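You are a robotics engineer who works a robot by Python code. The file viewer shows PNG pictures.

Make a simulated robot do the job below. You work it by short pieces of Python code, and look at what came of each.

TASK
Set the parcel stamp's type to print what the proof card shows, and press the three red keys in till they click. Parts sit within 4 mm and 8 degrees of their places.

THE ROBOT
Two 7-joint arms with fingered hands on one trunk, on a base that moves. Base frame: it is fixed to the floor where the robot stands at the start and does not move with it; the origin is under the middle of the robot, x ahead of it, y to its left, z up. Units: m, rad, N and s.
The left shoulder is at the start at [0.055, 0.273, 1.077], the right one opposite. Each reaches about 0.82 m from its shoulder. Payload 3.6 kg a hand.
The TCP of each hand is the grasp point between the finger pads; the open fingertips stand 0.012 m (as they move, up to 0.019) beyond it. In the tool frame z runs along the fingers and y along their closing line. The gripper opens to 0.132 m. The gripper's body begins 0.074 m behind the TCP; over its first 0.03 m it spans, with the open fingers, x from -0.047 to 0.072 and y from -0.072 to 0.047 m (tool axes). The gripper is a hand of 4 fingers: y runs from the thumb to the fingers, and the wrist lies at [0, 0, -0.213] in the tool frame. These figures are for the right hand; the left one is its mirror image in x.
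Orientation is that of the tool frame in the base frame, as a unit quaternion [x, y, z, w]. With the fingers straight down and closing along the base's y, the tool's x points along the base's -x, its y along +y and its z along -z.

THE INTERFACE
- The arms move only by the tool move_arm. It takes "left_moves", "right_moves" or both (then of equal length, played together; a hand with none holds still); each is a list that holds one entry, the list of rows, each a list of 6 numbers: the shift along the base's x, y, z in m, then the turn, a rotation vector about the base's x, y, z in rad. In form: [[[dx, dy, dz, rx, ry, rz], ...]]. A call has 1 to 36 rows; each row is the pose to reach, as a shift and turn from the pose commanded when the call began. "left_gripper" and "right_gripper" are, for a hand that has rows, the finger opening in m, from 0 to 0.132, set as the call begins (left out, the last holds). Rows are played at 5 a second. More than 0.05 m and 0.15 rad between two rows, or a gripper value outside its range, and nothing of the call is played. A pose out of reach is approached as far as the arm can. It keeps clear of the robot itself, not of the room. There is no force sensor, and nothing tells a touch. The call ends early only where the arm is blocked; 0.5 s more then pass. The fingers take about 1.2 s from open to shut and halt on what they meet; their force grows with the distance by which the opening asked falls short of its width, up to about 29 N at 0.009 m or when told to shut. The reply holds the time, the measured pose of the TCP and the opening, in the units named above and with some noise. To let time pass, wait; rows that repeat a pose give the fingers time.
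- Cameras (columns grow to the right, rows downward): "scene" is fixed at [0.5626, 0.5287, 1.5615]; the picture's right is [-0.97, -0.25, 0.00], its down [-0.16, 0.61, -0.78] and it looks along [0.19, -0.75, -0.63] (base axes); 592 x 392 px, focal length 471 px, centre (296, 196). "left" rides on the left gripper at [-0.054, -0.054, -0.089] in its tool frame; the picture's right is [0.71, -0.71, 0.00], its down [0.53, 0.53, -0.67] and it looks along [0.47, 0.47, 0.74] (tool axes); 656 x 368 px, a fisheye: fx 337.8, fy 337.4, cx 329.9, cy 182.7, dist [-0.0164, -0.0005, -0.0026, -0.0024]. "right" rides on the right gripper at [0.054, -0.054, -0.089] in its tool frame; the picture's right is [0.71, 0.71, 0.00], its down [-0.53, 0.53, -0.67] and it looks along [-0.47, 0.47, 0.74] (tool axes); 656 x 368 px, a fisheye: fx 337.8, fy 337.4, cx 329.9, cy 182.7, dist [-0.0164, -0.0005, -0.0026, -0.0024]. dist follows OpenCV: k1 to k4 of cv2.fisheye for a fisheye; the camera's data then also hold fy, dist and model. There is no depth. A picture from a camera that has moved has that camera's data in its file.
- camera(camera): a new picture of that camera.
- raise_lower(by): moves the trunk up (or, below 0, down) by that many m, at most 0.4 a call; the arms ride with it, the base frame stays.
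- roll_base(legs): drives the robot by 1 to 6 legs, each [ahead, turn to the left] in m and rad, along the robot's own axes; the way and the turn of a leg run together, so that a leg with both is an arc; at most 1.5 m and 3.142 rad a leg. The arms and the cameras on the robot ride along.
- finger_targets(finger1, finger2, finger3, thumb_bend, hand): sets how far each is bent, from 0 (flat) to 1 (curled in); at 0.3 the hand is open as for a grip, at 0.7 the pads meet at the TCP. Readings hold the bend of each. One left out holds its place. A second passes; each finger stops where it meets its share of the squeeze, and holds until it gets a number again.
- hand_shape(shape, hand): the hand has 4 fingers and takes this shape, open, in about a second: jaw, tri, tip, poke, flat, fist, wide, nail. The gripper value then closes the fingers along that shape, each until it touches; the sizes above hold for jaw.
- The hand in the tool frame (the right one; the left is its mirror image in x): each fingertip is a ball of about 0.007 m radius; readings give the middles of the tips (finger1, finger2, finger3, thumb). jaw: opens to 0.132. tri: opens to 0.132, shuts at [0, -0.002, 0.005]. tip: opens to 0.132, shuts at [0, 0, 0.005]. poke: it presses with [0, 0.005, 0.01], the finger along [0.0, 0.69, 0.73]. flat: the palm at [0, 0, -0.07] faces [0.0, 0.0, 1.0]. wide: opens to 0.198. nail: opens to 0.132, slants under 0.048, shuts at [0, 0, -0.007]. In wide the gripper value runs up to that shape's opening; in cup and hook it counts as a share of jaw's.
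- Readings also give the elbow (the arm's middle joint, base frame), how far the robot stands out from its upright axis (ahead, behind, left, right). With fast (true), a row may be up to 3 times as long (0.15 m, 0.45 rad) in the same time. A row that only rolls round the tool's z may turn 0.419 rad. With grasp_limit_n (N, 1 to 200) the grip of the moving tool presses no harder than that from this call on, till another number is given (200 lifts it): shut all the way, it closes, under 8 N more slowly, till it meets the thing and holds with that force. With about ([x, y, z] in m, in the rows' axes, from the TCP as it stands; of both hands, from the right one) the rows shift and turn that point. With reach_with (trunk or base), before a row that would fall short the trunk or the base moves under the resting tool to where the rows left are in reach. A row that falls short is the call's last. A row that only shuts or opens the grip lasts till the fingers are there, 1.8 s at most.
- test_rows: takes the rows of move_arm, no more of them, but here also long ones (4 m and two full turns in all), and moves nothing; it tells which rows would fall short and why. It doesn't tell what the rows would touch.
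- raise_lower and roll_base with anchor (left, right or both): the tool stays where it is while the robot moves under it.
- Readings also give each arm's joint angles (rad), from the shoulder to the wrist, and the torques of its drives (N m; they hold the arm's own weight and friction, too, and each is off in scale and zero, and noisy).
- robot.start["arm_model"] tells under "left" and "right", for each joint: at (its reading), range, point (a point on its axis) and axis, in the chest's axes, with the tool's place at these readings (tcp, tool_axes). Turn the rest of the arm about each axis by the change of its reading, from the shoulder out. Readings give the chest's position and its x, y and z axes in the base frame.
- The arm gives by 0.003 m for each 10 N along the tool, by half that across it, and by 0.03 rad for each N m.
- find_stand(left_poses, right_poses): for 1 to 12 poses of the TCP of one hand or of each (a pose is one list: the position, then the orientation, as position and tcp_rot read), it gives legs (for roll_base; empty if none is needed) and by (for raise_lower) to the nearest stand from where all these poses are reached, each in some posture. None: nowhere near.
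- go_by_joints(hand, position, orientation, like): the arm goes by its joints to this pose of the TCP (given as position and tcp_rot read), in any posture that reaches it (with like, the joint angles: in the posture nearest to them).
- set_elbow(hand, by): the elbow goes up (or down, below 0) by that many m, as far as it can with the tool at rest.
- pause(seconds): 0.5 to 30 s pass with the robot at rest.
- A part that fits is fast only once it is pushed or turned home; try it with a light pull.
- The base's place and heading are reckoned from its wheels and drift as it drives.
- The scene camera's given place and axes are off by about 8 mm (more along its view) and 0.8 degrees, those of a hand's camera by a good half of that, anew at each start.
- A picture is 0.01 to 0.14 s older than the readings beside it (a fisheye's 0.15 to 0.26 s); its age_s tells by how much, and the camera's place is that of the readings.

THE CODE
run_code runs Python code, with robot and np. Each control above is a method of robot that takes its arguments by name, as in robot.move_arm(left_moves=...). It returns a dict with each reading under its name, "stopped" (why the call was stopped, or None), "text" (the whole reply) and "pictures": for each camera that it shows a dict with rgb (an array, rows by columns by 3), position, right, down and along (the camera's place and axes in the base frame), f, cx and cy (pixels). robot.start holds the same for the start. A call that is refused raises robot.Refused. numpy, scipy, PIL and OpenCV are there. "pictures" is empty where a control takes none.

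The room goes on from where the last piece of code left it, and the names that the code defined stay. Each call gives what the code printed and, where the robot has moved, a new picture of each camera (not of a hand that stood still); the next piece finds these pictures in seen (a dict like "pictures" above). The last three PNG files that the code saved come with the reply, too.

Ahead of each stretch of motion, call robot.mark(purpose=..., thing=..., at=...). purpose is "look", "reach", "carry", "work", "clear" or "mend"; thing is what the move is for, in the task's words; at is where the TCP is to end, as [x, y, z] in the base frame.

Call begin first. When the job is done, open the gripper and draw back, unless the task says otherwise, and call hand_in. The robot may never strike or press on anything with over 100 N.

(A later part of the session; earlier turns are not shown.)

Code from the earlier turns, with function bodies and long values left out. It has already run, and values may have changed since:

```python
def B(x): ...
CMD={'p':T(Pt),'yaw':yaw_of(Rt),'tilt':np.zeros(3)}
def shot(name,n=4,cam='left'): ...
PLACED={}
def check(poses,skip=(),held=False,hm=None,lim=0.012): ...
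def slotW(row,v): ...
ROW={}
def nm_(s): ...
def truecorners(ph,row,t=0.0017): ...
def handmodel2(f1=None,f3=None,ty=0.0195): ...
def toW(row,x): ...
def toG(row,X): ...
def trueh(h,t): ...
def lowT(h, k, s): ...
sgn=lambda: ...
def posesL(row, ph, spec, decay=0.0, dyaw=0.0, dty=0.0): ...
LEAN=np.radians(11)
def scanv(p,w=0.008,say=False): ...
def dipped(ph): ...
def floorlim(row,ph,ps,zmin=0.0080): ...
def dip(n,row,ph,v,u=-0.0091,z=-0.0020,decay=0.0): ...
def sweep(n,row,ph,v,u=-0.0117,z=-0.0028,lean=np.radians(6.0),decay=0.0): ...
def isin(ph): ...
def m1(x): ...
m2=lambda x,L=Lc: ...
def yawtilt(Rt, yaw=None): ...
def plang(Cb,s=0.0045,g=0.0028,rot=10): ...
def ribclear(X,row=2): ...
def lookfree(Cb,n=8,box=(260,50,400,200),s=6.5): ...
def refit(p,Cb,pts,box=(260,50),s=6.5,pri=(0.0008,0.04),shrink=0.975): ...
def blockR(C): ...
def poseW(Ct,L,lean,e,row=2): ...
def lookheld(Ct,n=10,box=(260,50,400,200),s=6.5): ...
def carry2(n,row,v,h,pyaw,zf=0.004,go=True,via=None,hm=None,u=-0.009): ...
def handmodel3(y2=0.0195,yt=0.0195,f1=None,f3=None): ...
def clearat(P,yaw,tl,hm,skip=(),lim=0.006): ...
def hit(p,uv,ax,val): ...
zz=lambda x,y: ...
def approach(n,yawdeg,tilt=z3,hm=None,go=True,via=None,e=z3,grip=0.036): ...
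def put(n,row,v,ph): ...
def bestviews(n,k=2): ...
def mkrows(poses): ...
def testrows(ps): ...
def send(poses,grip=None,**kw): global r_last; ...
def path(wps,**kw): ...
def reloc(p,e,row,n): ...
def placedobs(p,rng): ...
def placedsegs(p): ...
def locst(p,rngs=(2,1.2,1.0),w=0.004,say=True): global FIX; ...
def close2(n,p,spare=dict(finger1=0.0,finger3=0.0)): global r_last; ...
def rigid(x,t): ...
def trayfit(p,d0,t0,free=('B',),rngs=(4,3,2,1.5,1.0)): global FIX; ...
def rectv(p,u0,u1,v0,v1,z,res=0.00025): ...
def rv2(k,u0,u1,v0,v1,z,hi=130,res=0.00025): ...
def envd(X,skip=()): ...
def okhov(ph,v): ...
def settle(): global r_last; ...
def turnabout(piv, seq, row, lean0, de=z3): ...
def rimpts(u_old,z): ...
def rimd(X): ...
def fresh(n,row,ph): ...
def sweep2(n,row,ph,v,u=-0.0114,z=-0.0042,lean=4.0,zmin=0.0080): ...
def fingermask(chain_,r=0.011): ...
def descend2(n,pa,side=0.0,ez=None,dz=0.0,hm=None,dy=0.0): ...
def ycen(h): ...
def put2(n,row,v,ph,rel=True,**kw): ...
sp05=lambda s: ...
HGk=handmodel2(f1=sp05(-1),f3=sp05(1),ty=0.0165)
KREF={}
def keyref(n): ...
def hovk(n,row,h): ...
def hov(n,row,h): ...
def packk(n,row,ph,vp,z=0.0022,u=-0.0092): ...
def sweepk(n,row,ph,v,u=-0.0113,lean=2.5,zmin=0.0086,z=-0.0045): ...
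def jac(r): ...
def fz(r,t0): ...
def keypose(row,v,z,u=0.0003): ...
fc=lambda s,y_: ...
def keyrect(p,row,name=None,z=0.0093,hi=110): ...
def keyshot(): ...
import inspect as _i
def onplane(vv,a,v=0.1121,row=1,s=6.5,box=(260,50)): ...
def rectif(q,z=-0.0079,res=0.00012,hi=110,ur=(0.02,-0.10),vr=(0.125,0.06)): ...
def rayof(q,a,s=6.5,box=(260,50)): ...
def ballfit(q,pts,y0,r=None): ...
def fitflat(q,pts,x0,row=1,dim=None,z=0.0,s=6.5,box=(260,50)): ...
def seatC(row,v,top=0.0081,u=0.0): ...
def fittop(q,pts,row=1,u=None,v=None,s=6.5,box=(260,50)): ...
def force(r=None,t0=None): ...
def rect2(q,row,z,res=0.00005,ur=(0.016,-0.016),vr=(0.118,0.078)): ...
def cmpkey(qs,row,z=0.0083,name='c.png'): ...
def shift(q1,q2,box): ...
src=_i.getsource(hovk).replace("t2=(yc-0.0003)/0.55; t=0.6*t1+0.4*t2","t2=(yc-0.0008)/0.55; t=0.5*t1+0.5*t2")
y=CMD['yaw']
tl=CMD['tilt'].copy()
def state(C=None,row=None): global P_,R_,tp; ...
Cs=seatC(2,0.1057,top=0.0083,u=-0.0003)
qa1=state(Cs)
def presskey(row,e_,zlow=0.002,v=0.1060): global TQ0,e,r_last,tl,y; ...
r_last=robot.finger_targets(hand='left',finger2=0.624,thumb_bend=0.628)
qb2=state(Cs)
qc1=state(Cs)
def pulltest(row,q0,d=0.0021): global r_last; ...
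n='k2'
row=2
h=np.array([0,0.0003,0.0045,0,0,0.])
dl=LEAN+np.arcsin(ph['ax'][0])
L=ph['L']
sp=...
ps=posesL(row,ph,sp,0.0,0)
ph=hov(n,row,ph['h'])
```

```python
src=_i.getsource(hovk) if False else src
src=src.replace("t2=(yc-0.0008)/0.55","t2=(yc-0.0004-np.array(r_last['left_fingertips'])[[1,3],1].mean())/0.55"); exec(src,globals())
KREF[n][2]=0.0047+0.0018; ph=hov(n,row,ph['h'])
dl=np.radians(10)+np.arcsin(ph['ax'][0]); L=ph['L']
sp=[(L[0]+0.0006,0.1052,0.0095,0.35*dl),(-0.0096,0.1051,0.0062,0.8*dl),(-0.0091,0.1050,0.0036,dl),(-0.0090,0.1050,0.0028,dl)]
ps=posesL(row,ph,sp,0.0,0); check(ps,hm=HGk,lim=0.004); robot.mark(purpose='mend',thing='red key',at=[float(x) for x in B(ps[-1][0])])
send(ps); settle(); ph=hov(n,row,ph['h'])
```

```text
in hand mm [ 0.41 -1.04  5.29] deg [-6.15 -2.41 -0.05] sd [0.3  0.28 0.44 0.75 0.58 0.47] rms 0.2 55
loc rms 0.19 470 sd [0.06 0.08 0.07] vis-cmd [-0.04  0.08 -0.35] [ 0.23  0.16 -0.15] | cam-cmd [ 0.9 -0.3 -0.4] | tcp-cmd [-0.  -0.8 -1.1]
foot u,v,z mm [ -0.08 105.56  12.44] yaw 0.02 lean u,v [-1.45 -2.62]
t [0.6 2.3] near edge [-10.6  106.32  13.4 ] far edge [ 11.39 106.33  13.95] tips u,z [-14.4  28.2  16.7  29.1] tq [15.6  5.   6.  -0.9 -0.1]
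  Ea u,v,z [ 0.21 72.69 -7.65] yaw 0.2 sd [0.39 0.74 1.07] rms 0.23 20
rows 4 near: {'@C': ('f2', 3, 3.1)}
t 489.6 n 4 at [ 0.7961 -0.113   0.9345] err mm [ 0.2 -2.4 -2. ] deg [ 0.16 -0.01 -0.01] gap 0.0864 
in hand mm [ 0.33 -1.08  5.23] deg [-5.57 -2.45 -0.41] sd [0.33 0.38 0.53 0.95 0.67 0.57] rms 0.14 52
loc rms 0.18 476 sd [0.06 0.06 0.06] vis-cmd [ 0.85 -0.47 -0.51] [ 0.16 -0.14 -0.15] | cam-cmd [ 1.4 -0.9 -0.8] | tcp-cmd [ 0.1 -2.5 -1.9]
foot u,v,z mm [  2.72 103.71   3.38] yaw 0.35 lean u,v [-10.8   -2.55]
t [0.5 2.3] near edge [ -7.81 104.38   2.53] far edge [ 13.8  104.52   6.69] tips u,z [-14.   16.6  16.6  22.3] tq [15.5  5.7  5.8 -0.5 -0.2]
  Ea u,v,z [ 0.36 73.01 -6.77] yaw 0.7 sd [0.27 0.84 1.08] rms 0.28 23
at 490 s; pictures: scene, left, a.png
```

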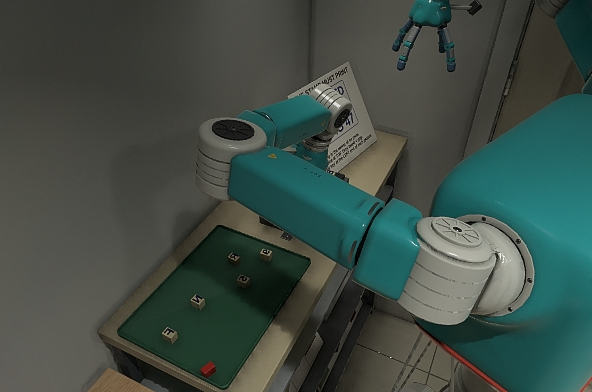

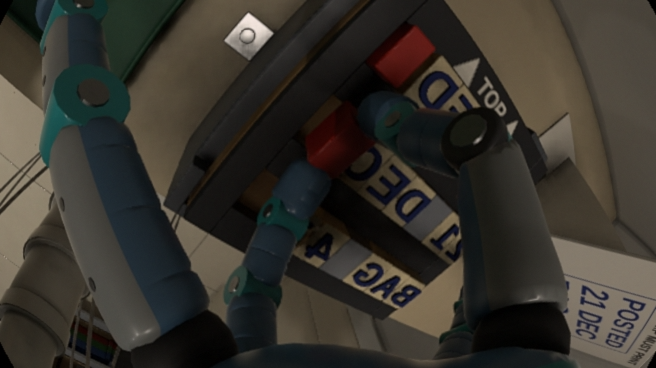

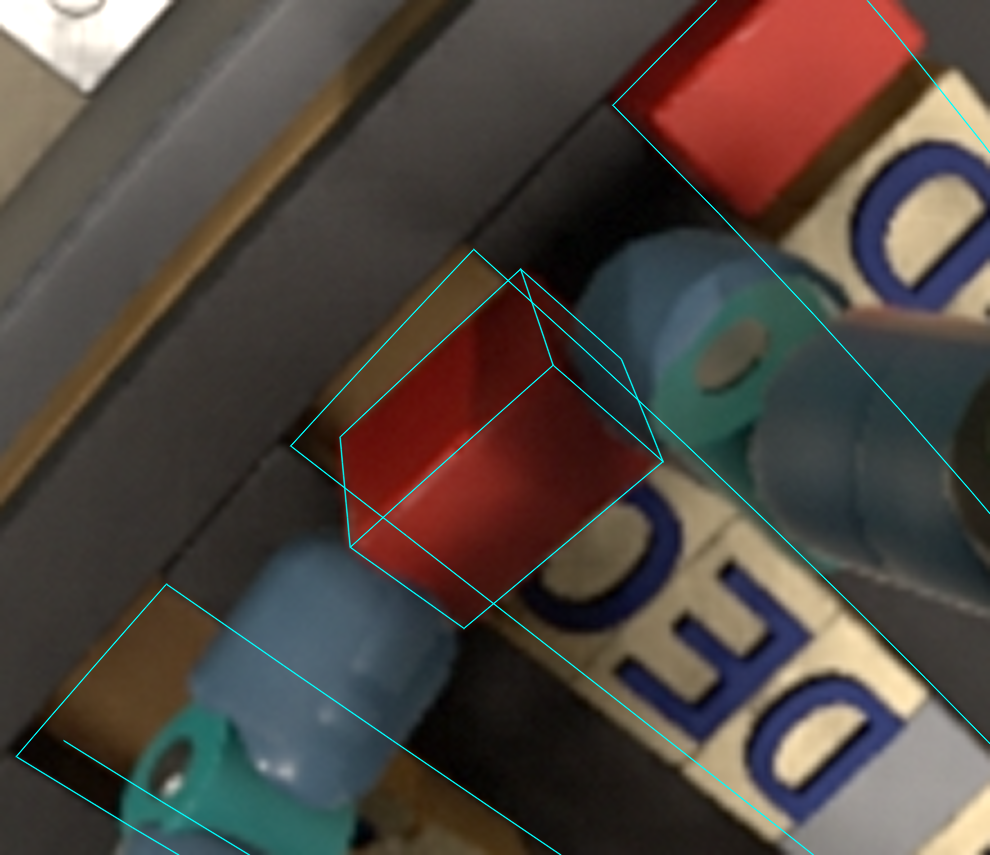

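```python
send(floorlim(row,ph,posesL(row,ph,[(-0.0089,0.1050,0.0008,-0.004),(-0.0093,0.1052,-0.0012,-0.01),(-0.0094,0.1052,-0.0017,-0.015)],0.0,0),0.0086)); settle(); ph=hov(n,row,ph['h'])
```

```text
t 491.2 n 3 at [ 0.7954 -0.1093  0.9308] err mm [ 0.8  0.5 -1.4] deg [-0.13 -0.32 -0.12] gap 0.0864 
in hand mm [ 0.63 -0.74  5.77] deg [-5.4  -2.67 -0.76] sd [0.4  0.45 0.67 0.95 0.64 0.57] rms 0.14 51
loc rms 0.17 455 sd [0.06 0.06 0.06] vis-cmd [ 1.18  0.6  -0.43] [-0.07 -0.61 -0.08] | cam-cmd [ 0.6 -0.8 -0.8] | tcp-cmd [ 0.8  0.6 -1.6]
foot u,v,z mm [  1.51 105.26  -1.49] yaw 0.84 lean u,v [-10.58  -2.54]
t [1.1 2.8] near edge [ -8.93 106.12  -1.72] far edge [ 12.68 106.44   2.36] tips u,z [-15.   12.5  15.6  18. ] tq [16.4  5.7  6.3 -0.5 -0.2]
  Ea u,v,z [ 0.56 73.88 -5.97] yaw 0.4 sd [0.24 0.73 0.93] rms 0.3 27
  C u,v,z [ 0.01 89.22 -8.06] yaw 0.4 sd [0.35 1.03 1.34] rms 0.08 13
at 492 s; pictures: scene, left, a.png
```

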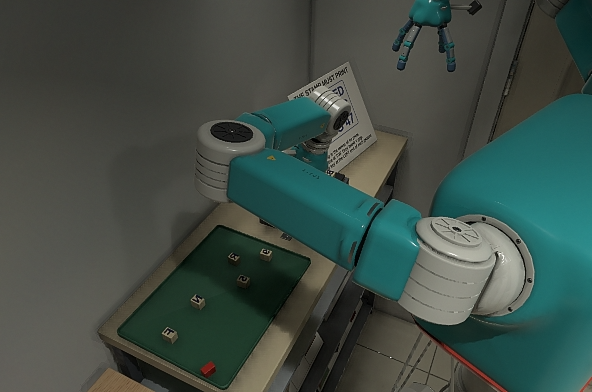

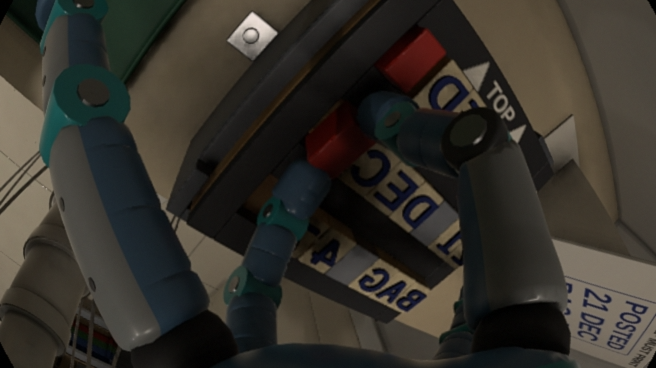

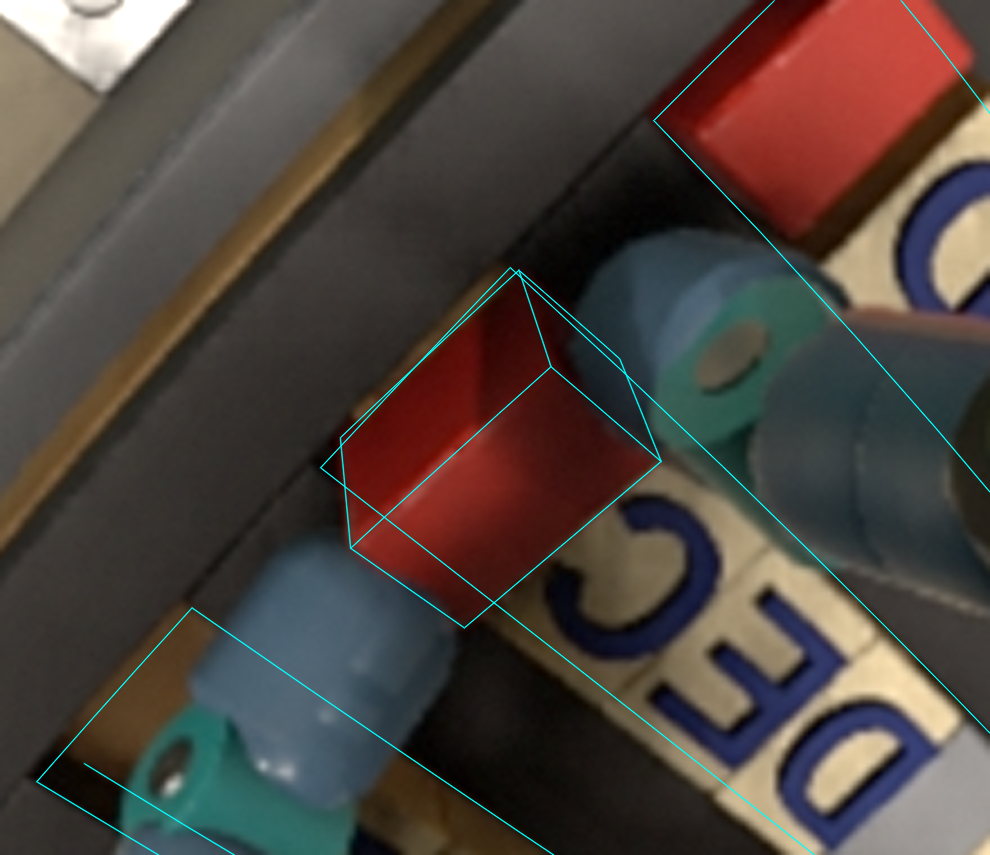

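```python
ph=sweepk(n,row,ph,0.1052,u=-0.0110,lean=2.5,zmin=0.0086,z=-0.0044); print(force())
```

```text
t 493.1 n 6 at [ 0.7959 -0.1118  0.9279] err mm [ 0.2 -1.  -0.7] deg [0.17 0.08 0.08] gap 0.0865 
in hand mm [ 0.7  -1.61  5.75] deg [-5.76 -2.4  -0.83] sd [0.28 0.29 0.46 0.98 0.52 0.55] rms 0.18 55
loc rms 0.18 445 sd [0.04 0.07 0.06] vis-cmd [ 0.27 -0.05 -0.51] [ 0.33 -0.2  -0.06] | cam-cmd [ 0.6 -1.5 -0.1] | tcp-cmd [ 0.1 -1.1 -0.8]
foot u,v,z mm [ -0.75 103.57  -5.61] yaw 0.47 lean u,v [-1.75 -2.67]
t [1.  0.6] near edge [-11.48 103.92  -5.4 ] far edge [ 10.51 104.1   -4.72] tips u,z [-16.6  11.   15.4  11.4] tq [16.   4.8  5.8  0.2  0.2]
  Ea u,v,z [ 0.1  72.24 -7.64] yaw -0.3 sd [0.21 0.47 0.52] rms 0.3 30
  C u,v,z [ 0.01 89.09 -7.97] yaw 0.0 sd [0.45 0.81 1.06] rms 0.06 14
face -11.64 IN
[0.9 0.1 0.7]
at 494 s; pictures: scene, left, a.png
```

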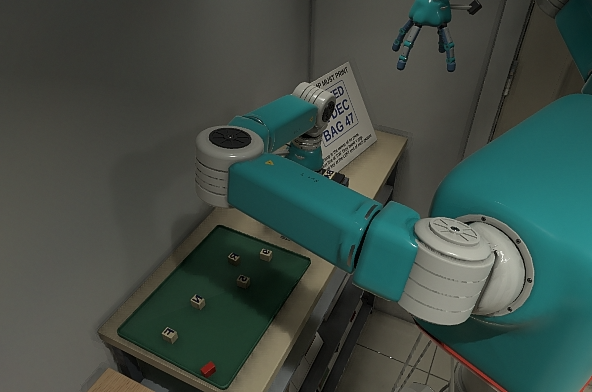

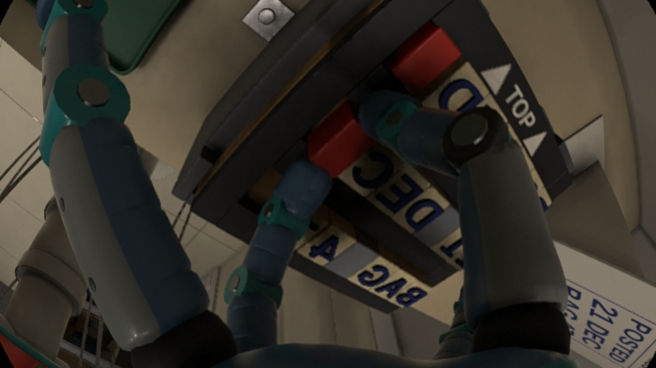

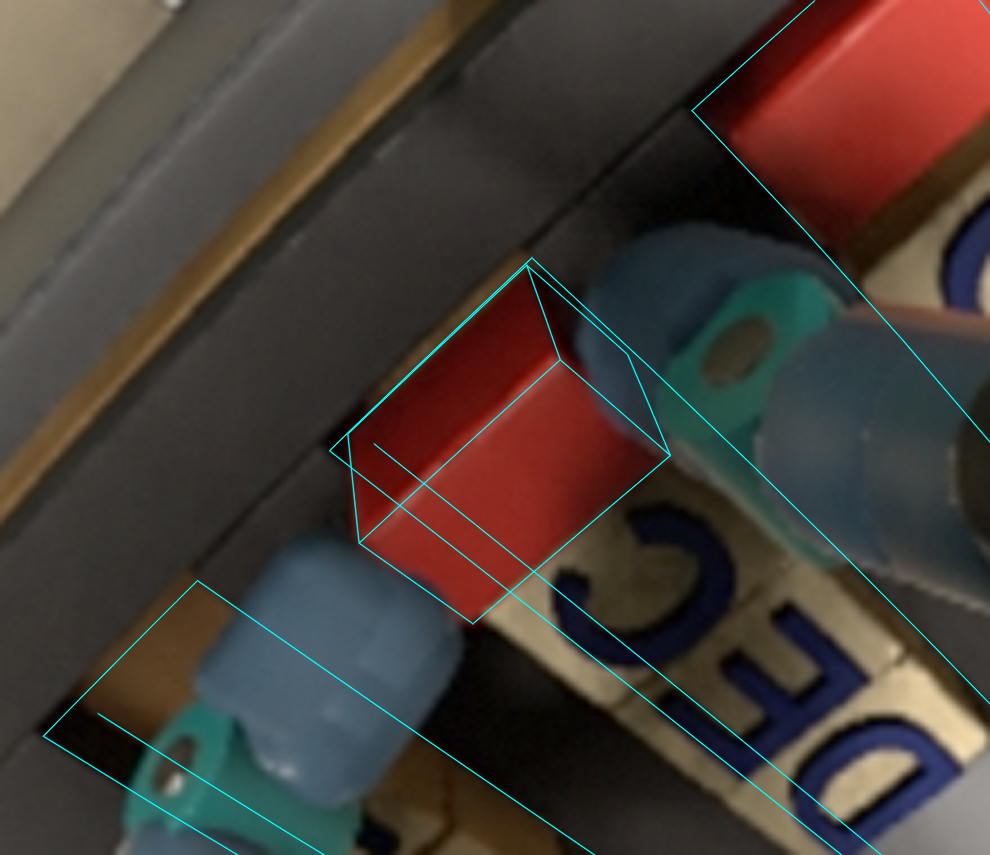

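```python
c=CMD['p'].copy(); y=CMD['yaw']; tl=CMD['tilt'].copy()
send([(c+[0.0006,0.0008,-0.0003],y,tl),(c+[0.0009,0.0011,-0.0006],y,tl)])
robot.mark(purpose='clear',thing='red key',at=[float(x) for x in B(CMD['p']+[0,0,0.010])])
r_last=robot.finger_targets(hand='left',finger2=0.622,thumb_bend=0.626); qd1=state(Cs); cmpkey([qa1,qd1,qc1],2)
```

```text
t 494.2 n 2 at [ 0.7971 -0.1096  0.9278] err mm [ 0.5  0.1 -0.2] deg [ 0.29 -0.16 -0.07] gap 0.0864 
loc rms 0.17 432 sd [0.05 0.07 0.06] vis-cmd [0.13 1.03 0.74] [ 0.35 -0.19  0.03] | cam-cmd [-0.2 -0.2  0.9] | tcp-cmd [ 0.9  0.1 -0.2]
fingers [[0.0212, 0.0053], [-0.0193, 0.0066]] tool [ -2.8 105.7  16.5] tips [[-23.1, 105.8, 8.5], [17.2, 105.4, 12.5]] fz -0.5
at 495 s; pictures: scene, a.png, b.png, c.png
```

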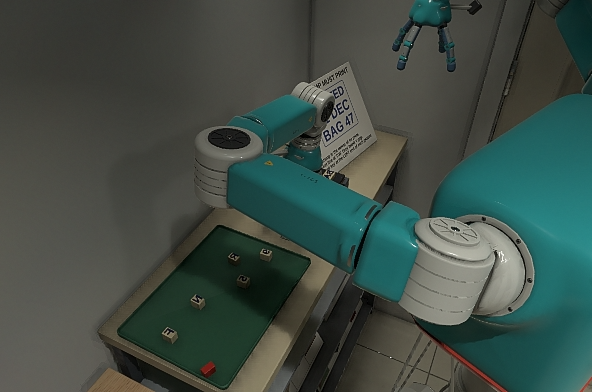

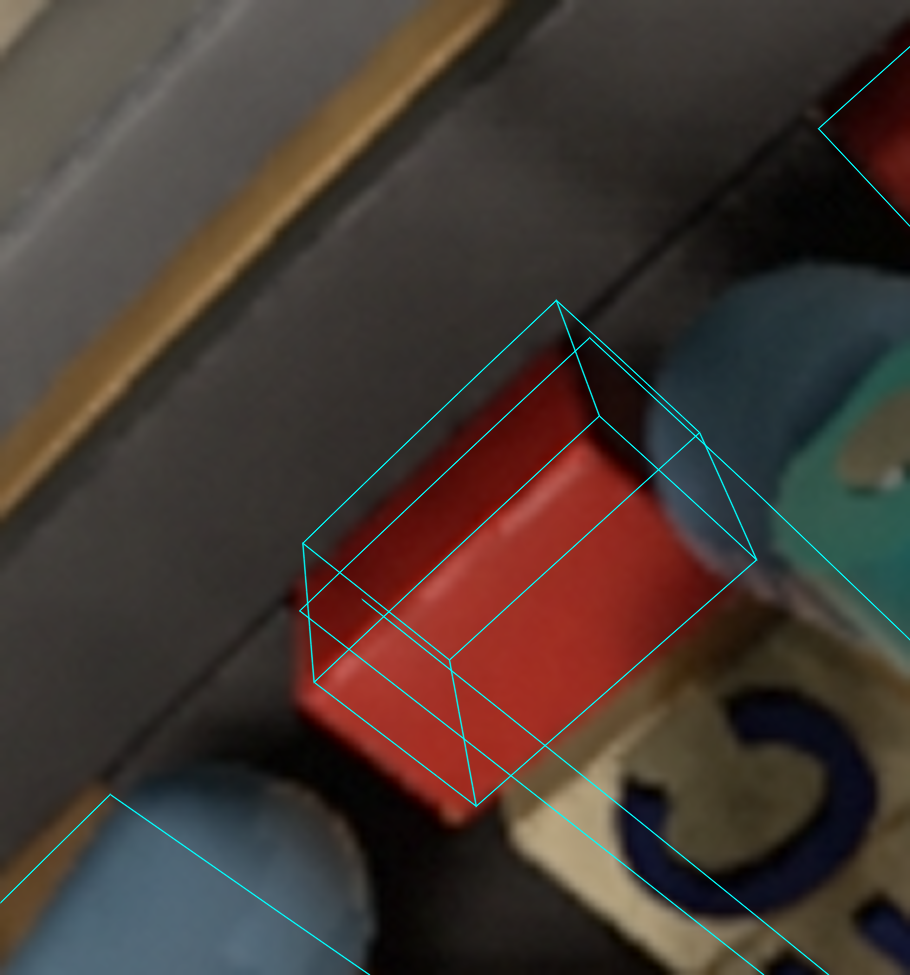

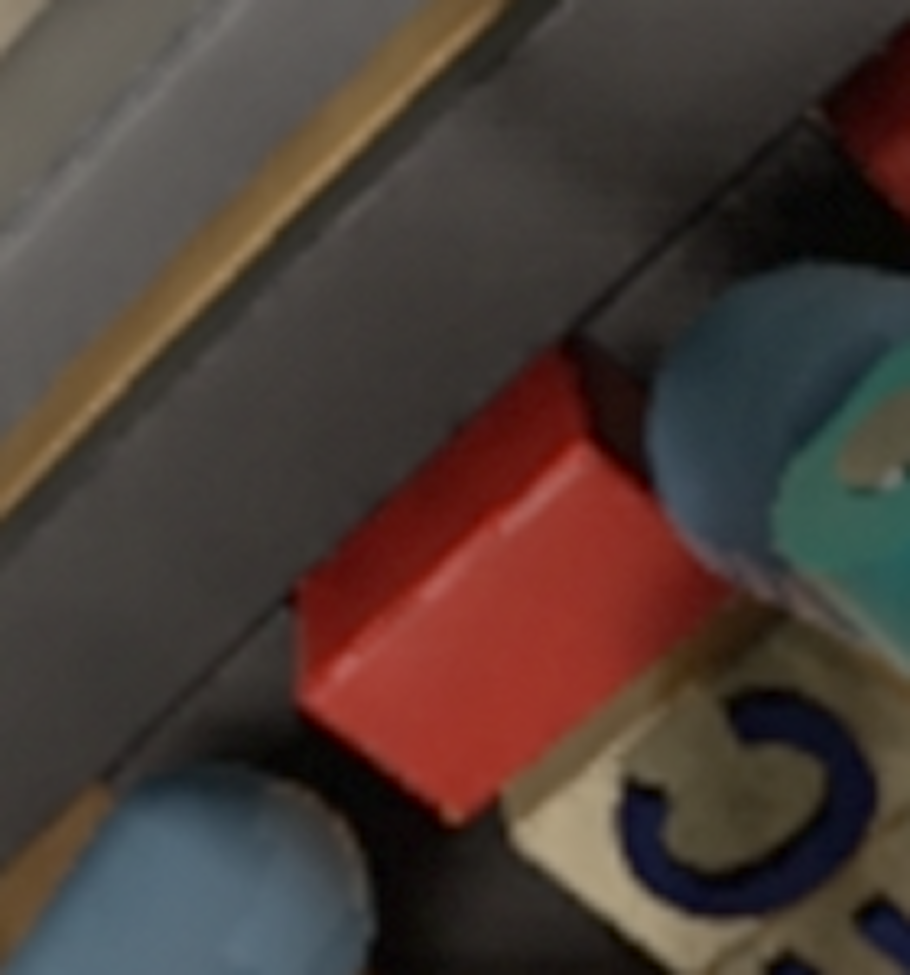

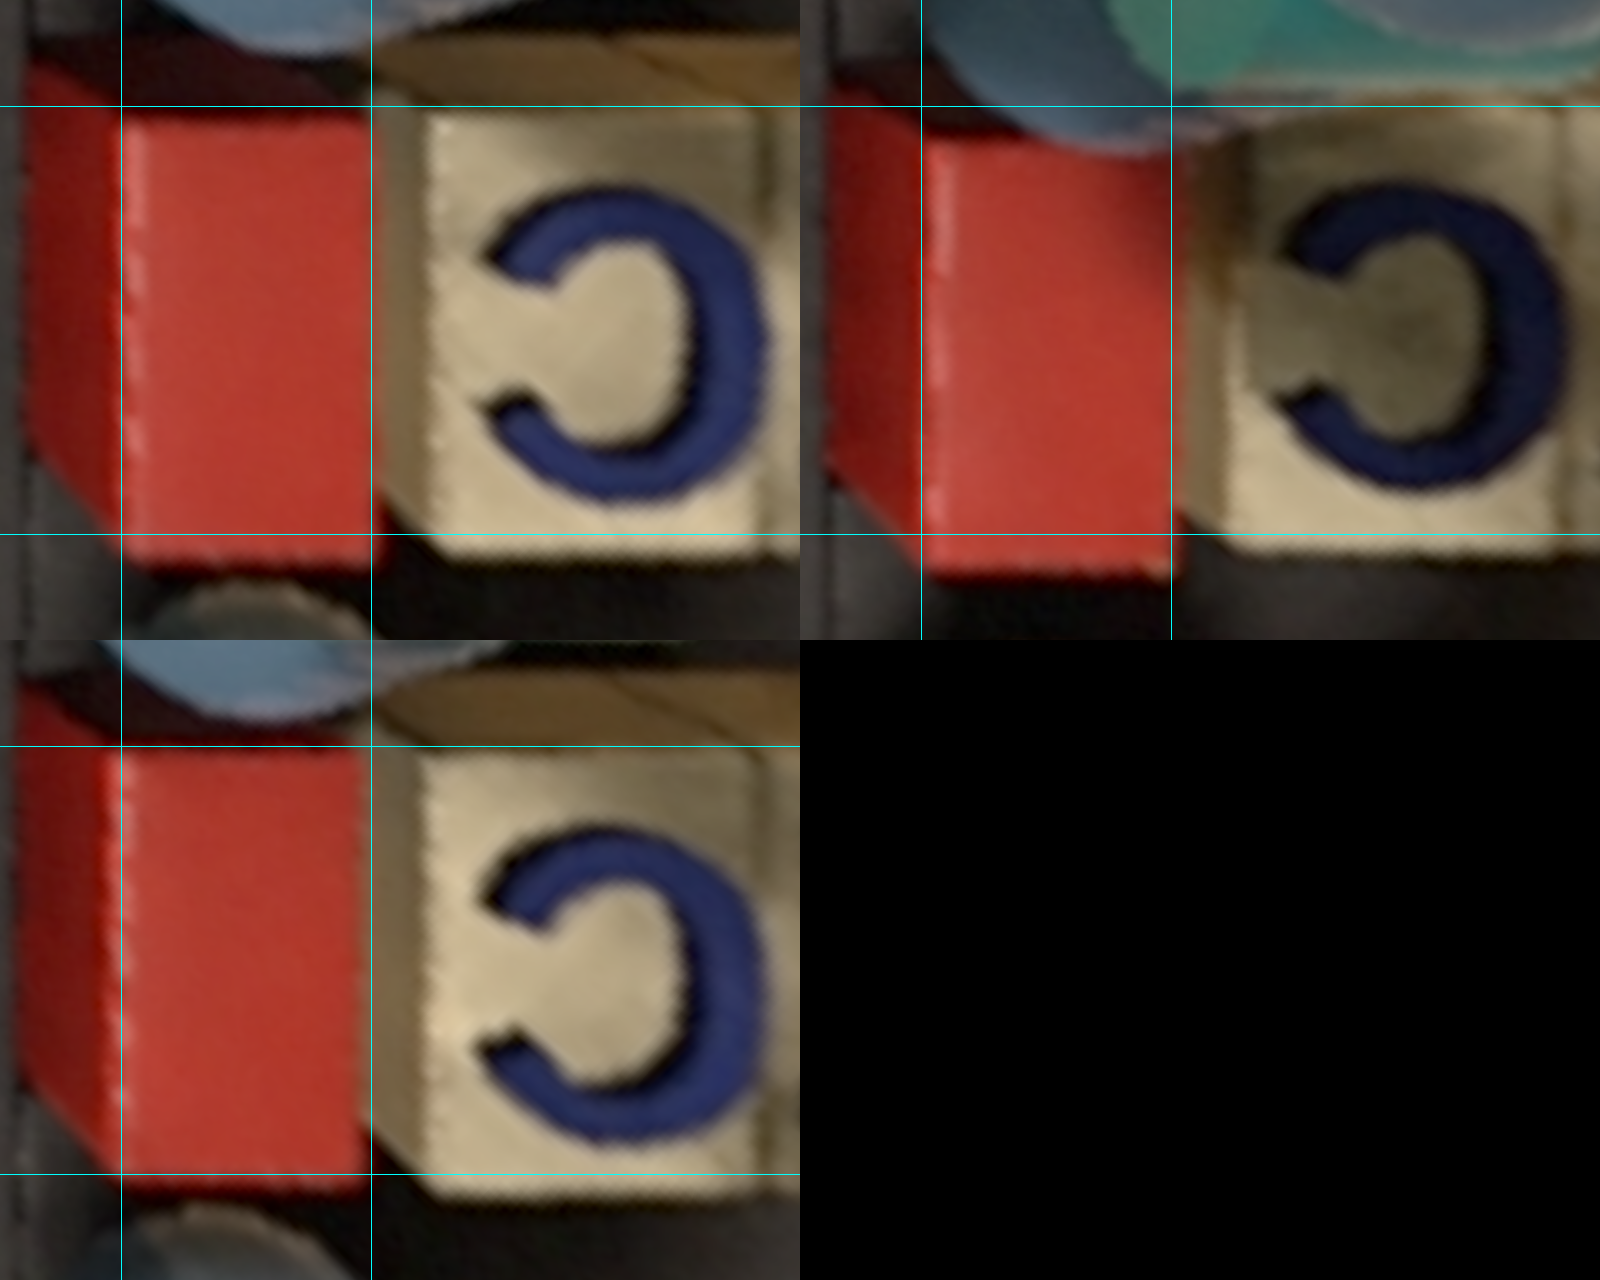

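```python
qd2,kp=presskey(2,[0.0002,0.0004,0.0],zlow=0.0035); qd3=shot(nm_('P'),3)
send([kp(z) for z in (0.008,0.015,0.021,0.0245)]); r_last=robot.finger_targets(hand='left',finger2=0.630,thumb_bend=0.635); qd4=state(Cs)
cmpkey([qd1,qd4,qb2,qa1],2)
```

```text
t 496.5 n 3 at [ 0.7997 -0.1075  0.9389] err mm [0.6 1.3 1.2] deg [ 0.    0.   -0.24] gap 0.0864 
[-0.0007, 0.0072, 0.0065] [-0.0004, -0.0065, 0.0051]
loc rms 0.2 404 sd [0.05 0.08 0.07] vis-cmd [1.25 0.35 1.19] [ 0.11 -0.   -0.  ] | cam-cmd [ 1.5 -0.6  1.1] | tcp-cmd [0.8 1.3 0.8]
fingers [[0.0072, 0.0065], [-0.0065, 0.0051]] tool [  0.8 105.9  26.7] tips [[-6.4, 106.7, 20.2], [7.3, 106.4, 21.6]] fz 0.0
t 499.4 n 8 at [ 0.7976 -0.1096  0.9329] err mm [-2.4 -2.1 17.2] deg [-0.45 -0.37 -0.24] gap 0.0846 
F [-6.4  1.9 33.7]
t 500.7 n 4 at [ 0.7998 -0.1106  0.9355] err mm [ 0.7 -1.8 -1.2] deg [0.07 0.09 0.01] gap 0.0847 
loc rms 0.18 426 sd [0.05 0.08 0.07] vis-cmd [ 1.92 -0.87  0.18] [ 0.09 -0.06 -0.01] | cam-cmd [ 2.  -0.6  0.1] | tcp-cmd [ 0.7 -1.9 -1.2]
fingers [[0.0179, 0.0047], [-0.0185, 0.0047]] tool [  1.5 104.7  24.7] tips [[-16.4, 104.8, 20.0], [20.0, 104.5, 20.0]] fz -0.4
at 502 s; pictures: scene, left, a.png, b.png, c.png
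```

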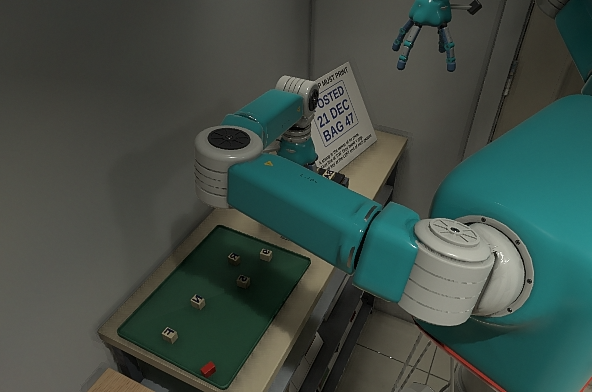

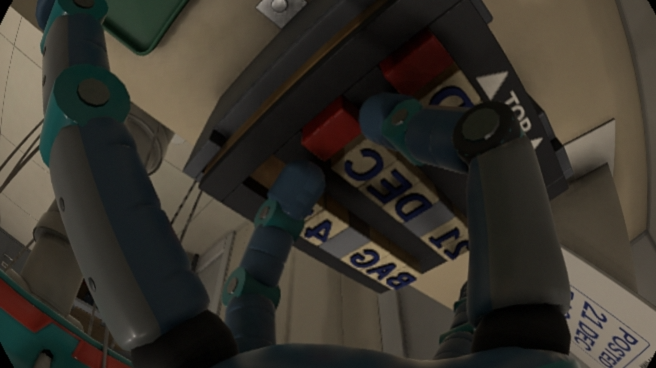

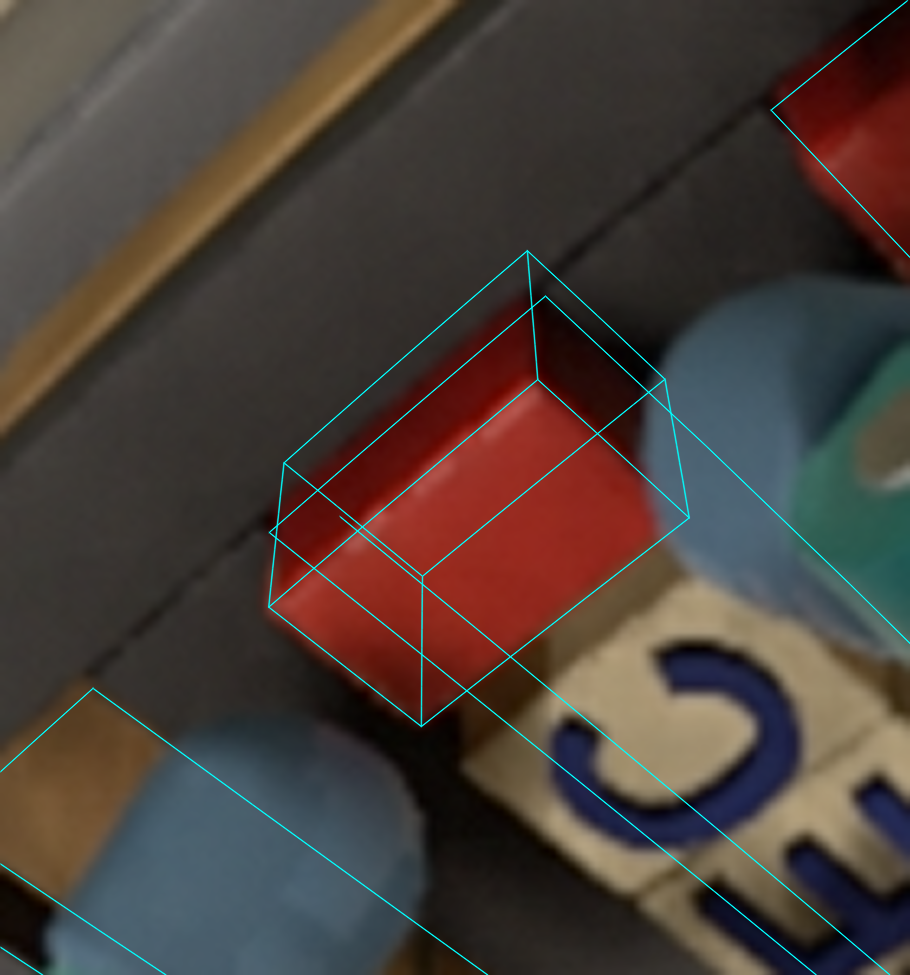

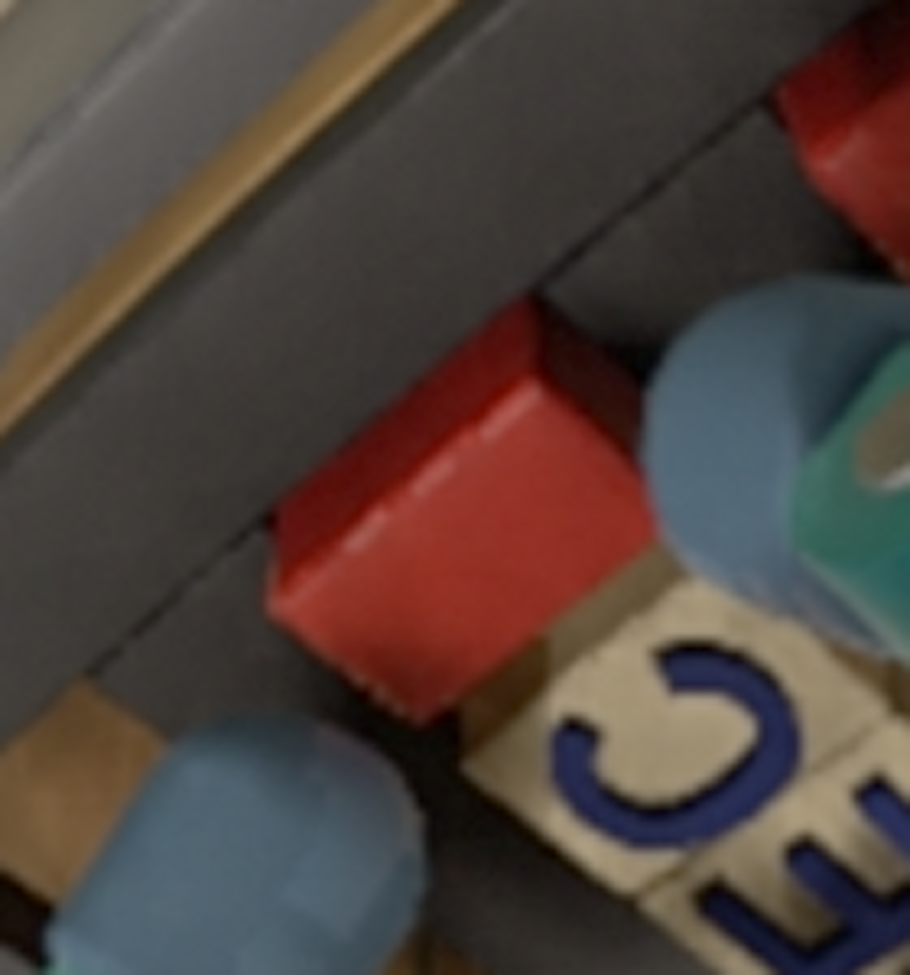

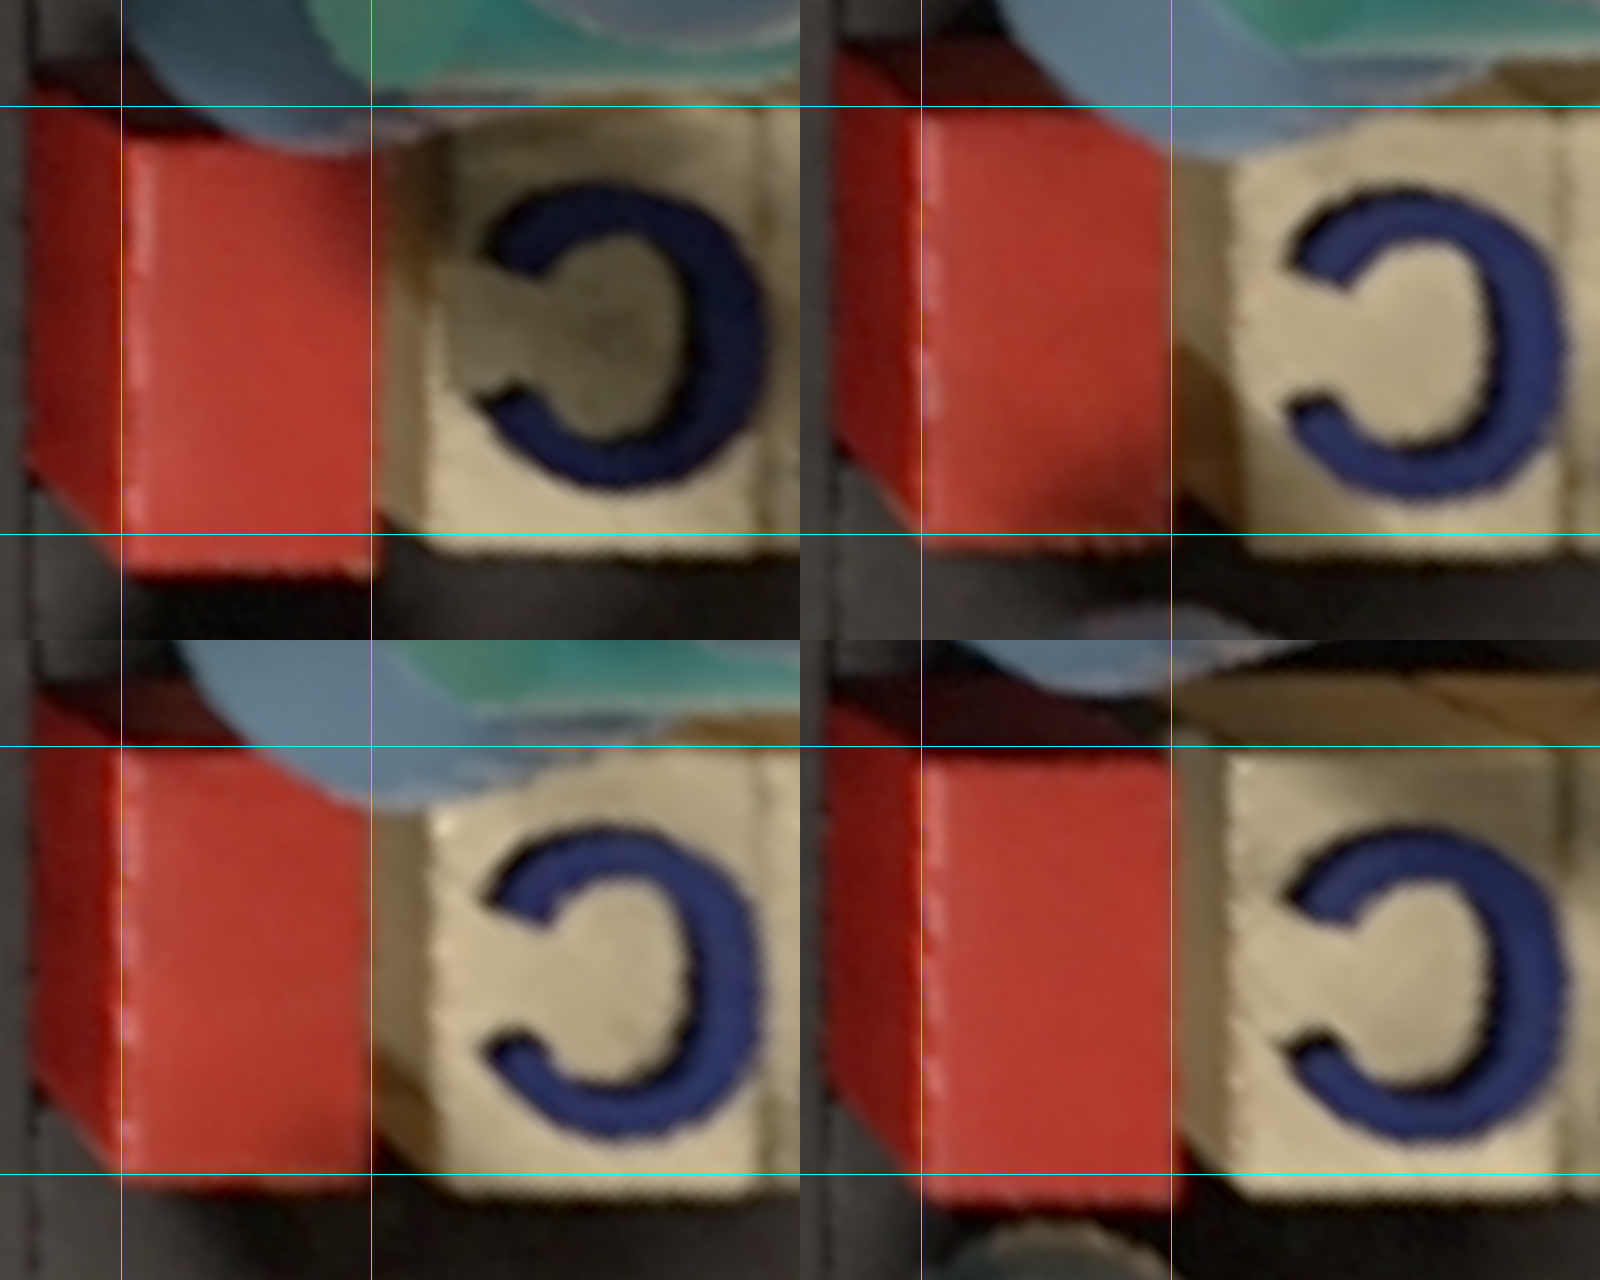

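```python
PLACED['k2']=slotW(2,0.1060); ROW['k2']=2
e=np.array([0.0012,-0.0001,-0.0002]); tg=keypose(2,0.1062,0.0134,u=-0.0007); c=CMD['p'].copy()
robot.mark(purpose='work',thing='red key',at=[float(x) for x in B(tg)])
send([(c+(tg-c)*np.array([a,a,b]),y,tl) for a,b in [(0.8,0.25),(1,0.62),(1,0.9),(1,1)]]); settle(); print('F',force()); qe1=state(Cs)
```

```text
t 502.8 n 4 at [ 0.7991 -0.1099  0.9266] err mm [ 1.4 -1.8  0.8] deg [0.07 0.09 0.01] gap 0.0862 
F [ 1.5 -1.6  0.3]
loc rms 0.19 419 sd [0.04 0.08 0.06] vis-cmd [ 1.11 -0.22  1.57] [ 0.1  -0.09  0.04] | cam-cmd [ 0.7 -1.6  0.8] | tcp-cmd [ 1.6 -1.8  0.8]
fingers [[0.0179, 0.0047], [-0.0176, 0.0052]] tool [ -0.8 106.1  15.2] tips [[-18.7, 106.2, 10.4], [16.8, 105.6, 10.0]] fz 1.4
at 503 s; pictures: scene, left, a.png, b.png
```

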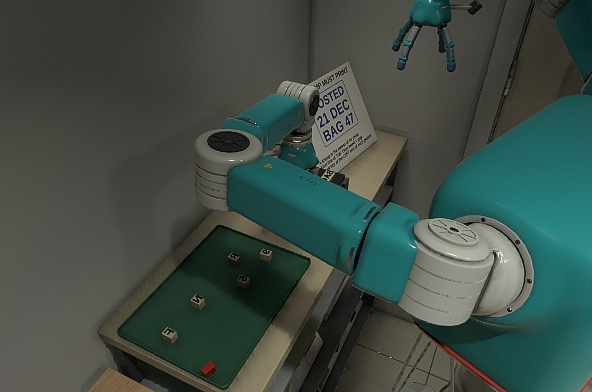

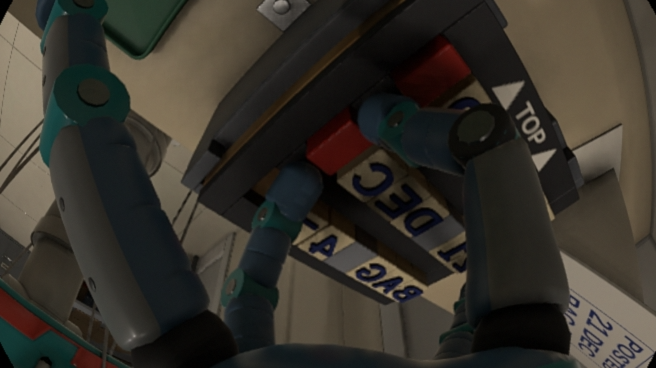

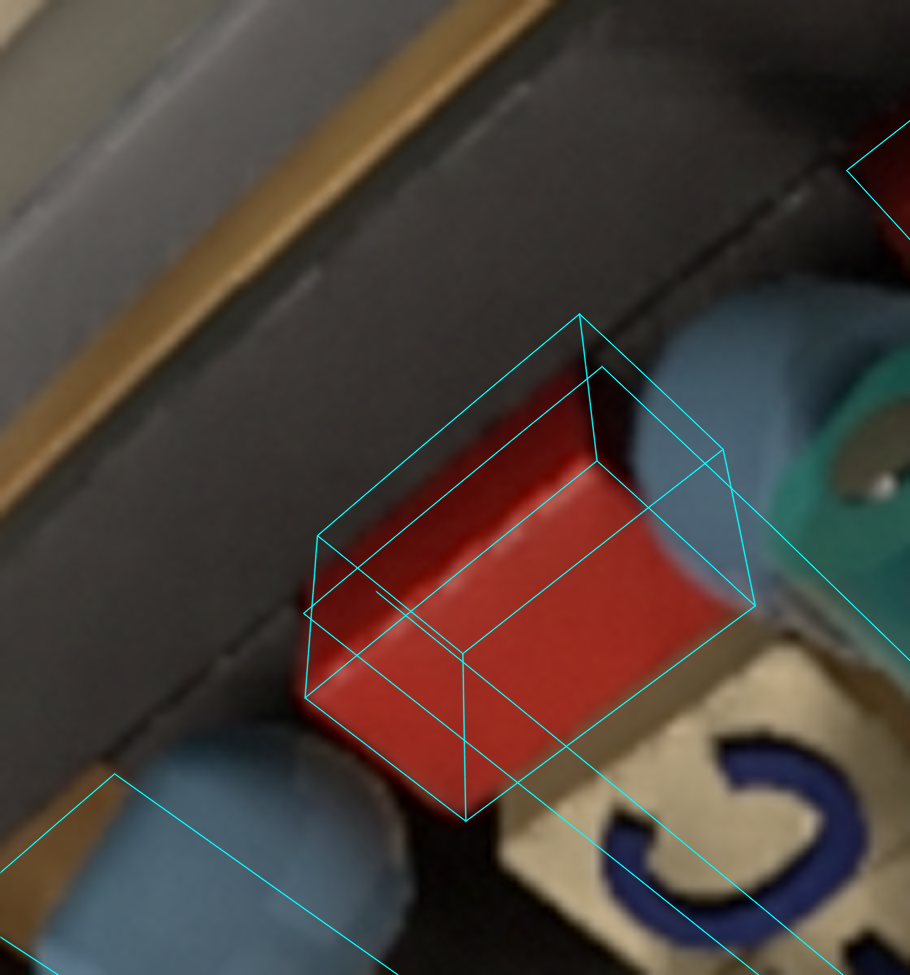

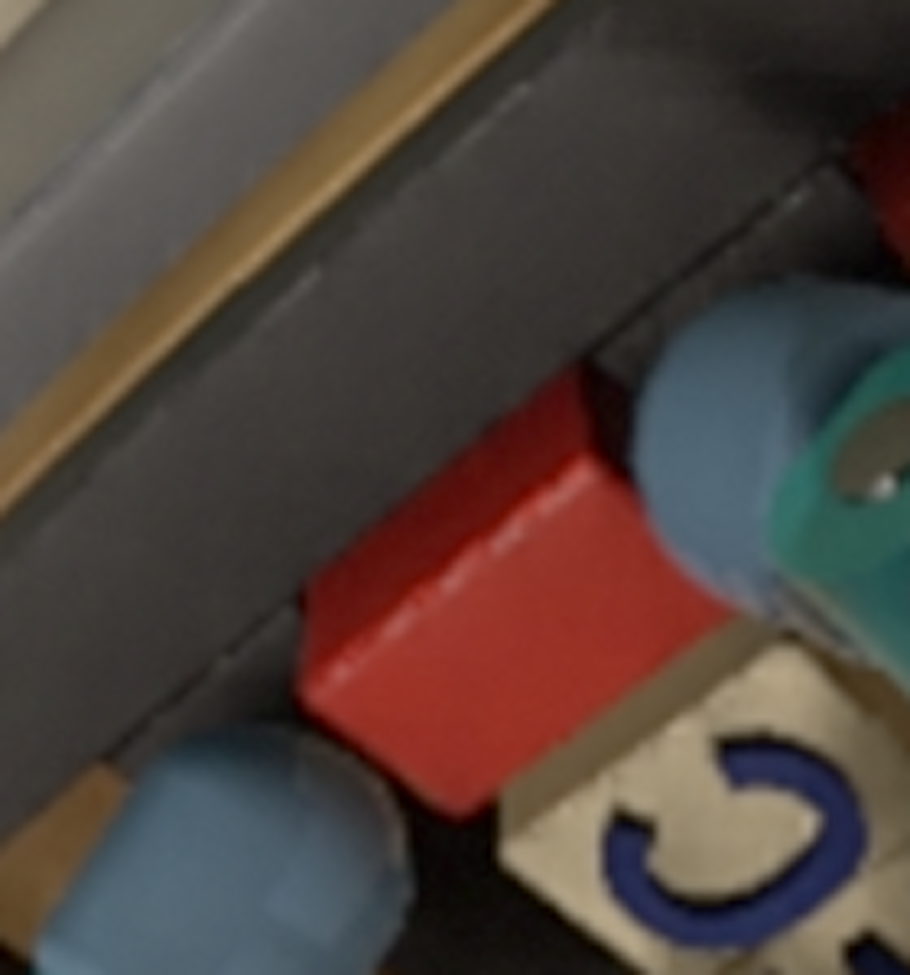

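```python
c=CMD['p'].copy(); send([(c+[0.0007,0,-0.0002],y,tl),(c+[0.0009,0.0001,-0.0007],y,tl)]); settle(); print('F',force()); qe1=state(Cs)
```

```text
t 504.1 n 2 at [ 0.8001 -0.1087  0.9246] err mm [ 1.6 -0.7 -0.5] deg [0.07 0.09 0.01] gap 0.0862 
F [ 0.3 -1.3  1.8]
loc rms 0.2 425 sd [0.04 0.08 0.06] vis-cmd [ 0.91 -0.5   0.91] [ 0.07 -0.17  0.  ] | cam-cmd [ 0.2 -1.3 -0.8] | tcp-cmd [ 1.5 -0.4 -0.7]
fingers [[0.0191, 0.0051], [-0.0179, 0.0057]] tool [ -0.1 105.9  13.8] tips [[-19.2, 105.8, 8.7], [17.8, 106.3, 8.2]] fz 2.4
at 505 s; pictures: scene, a.png, b.png
```

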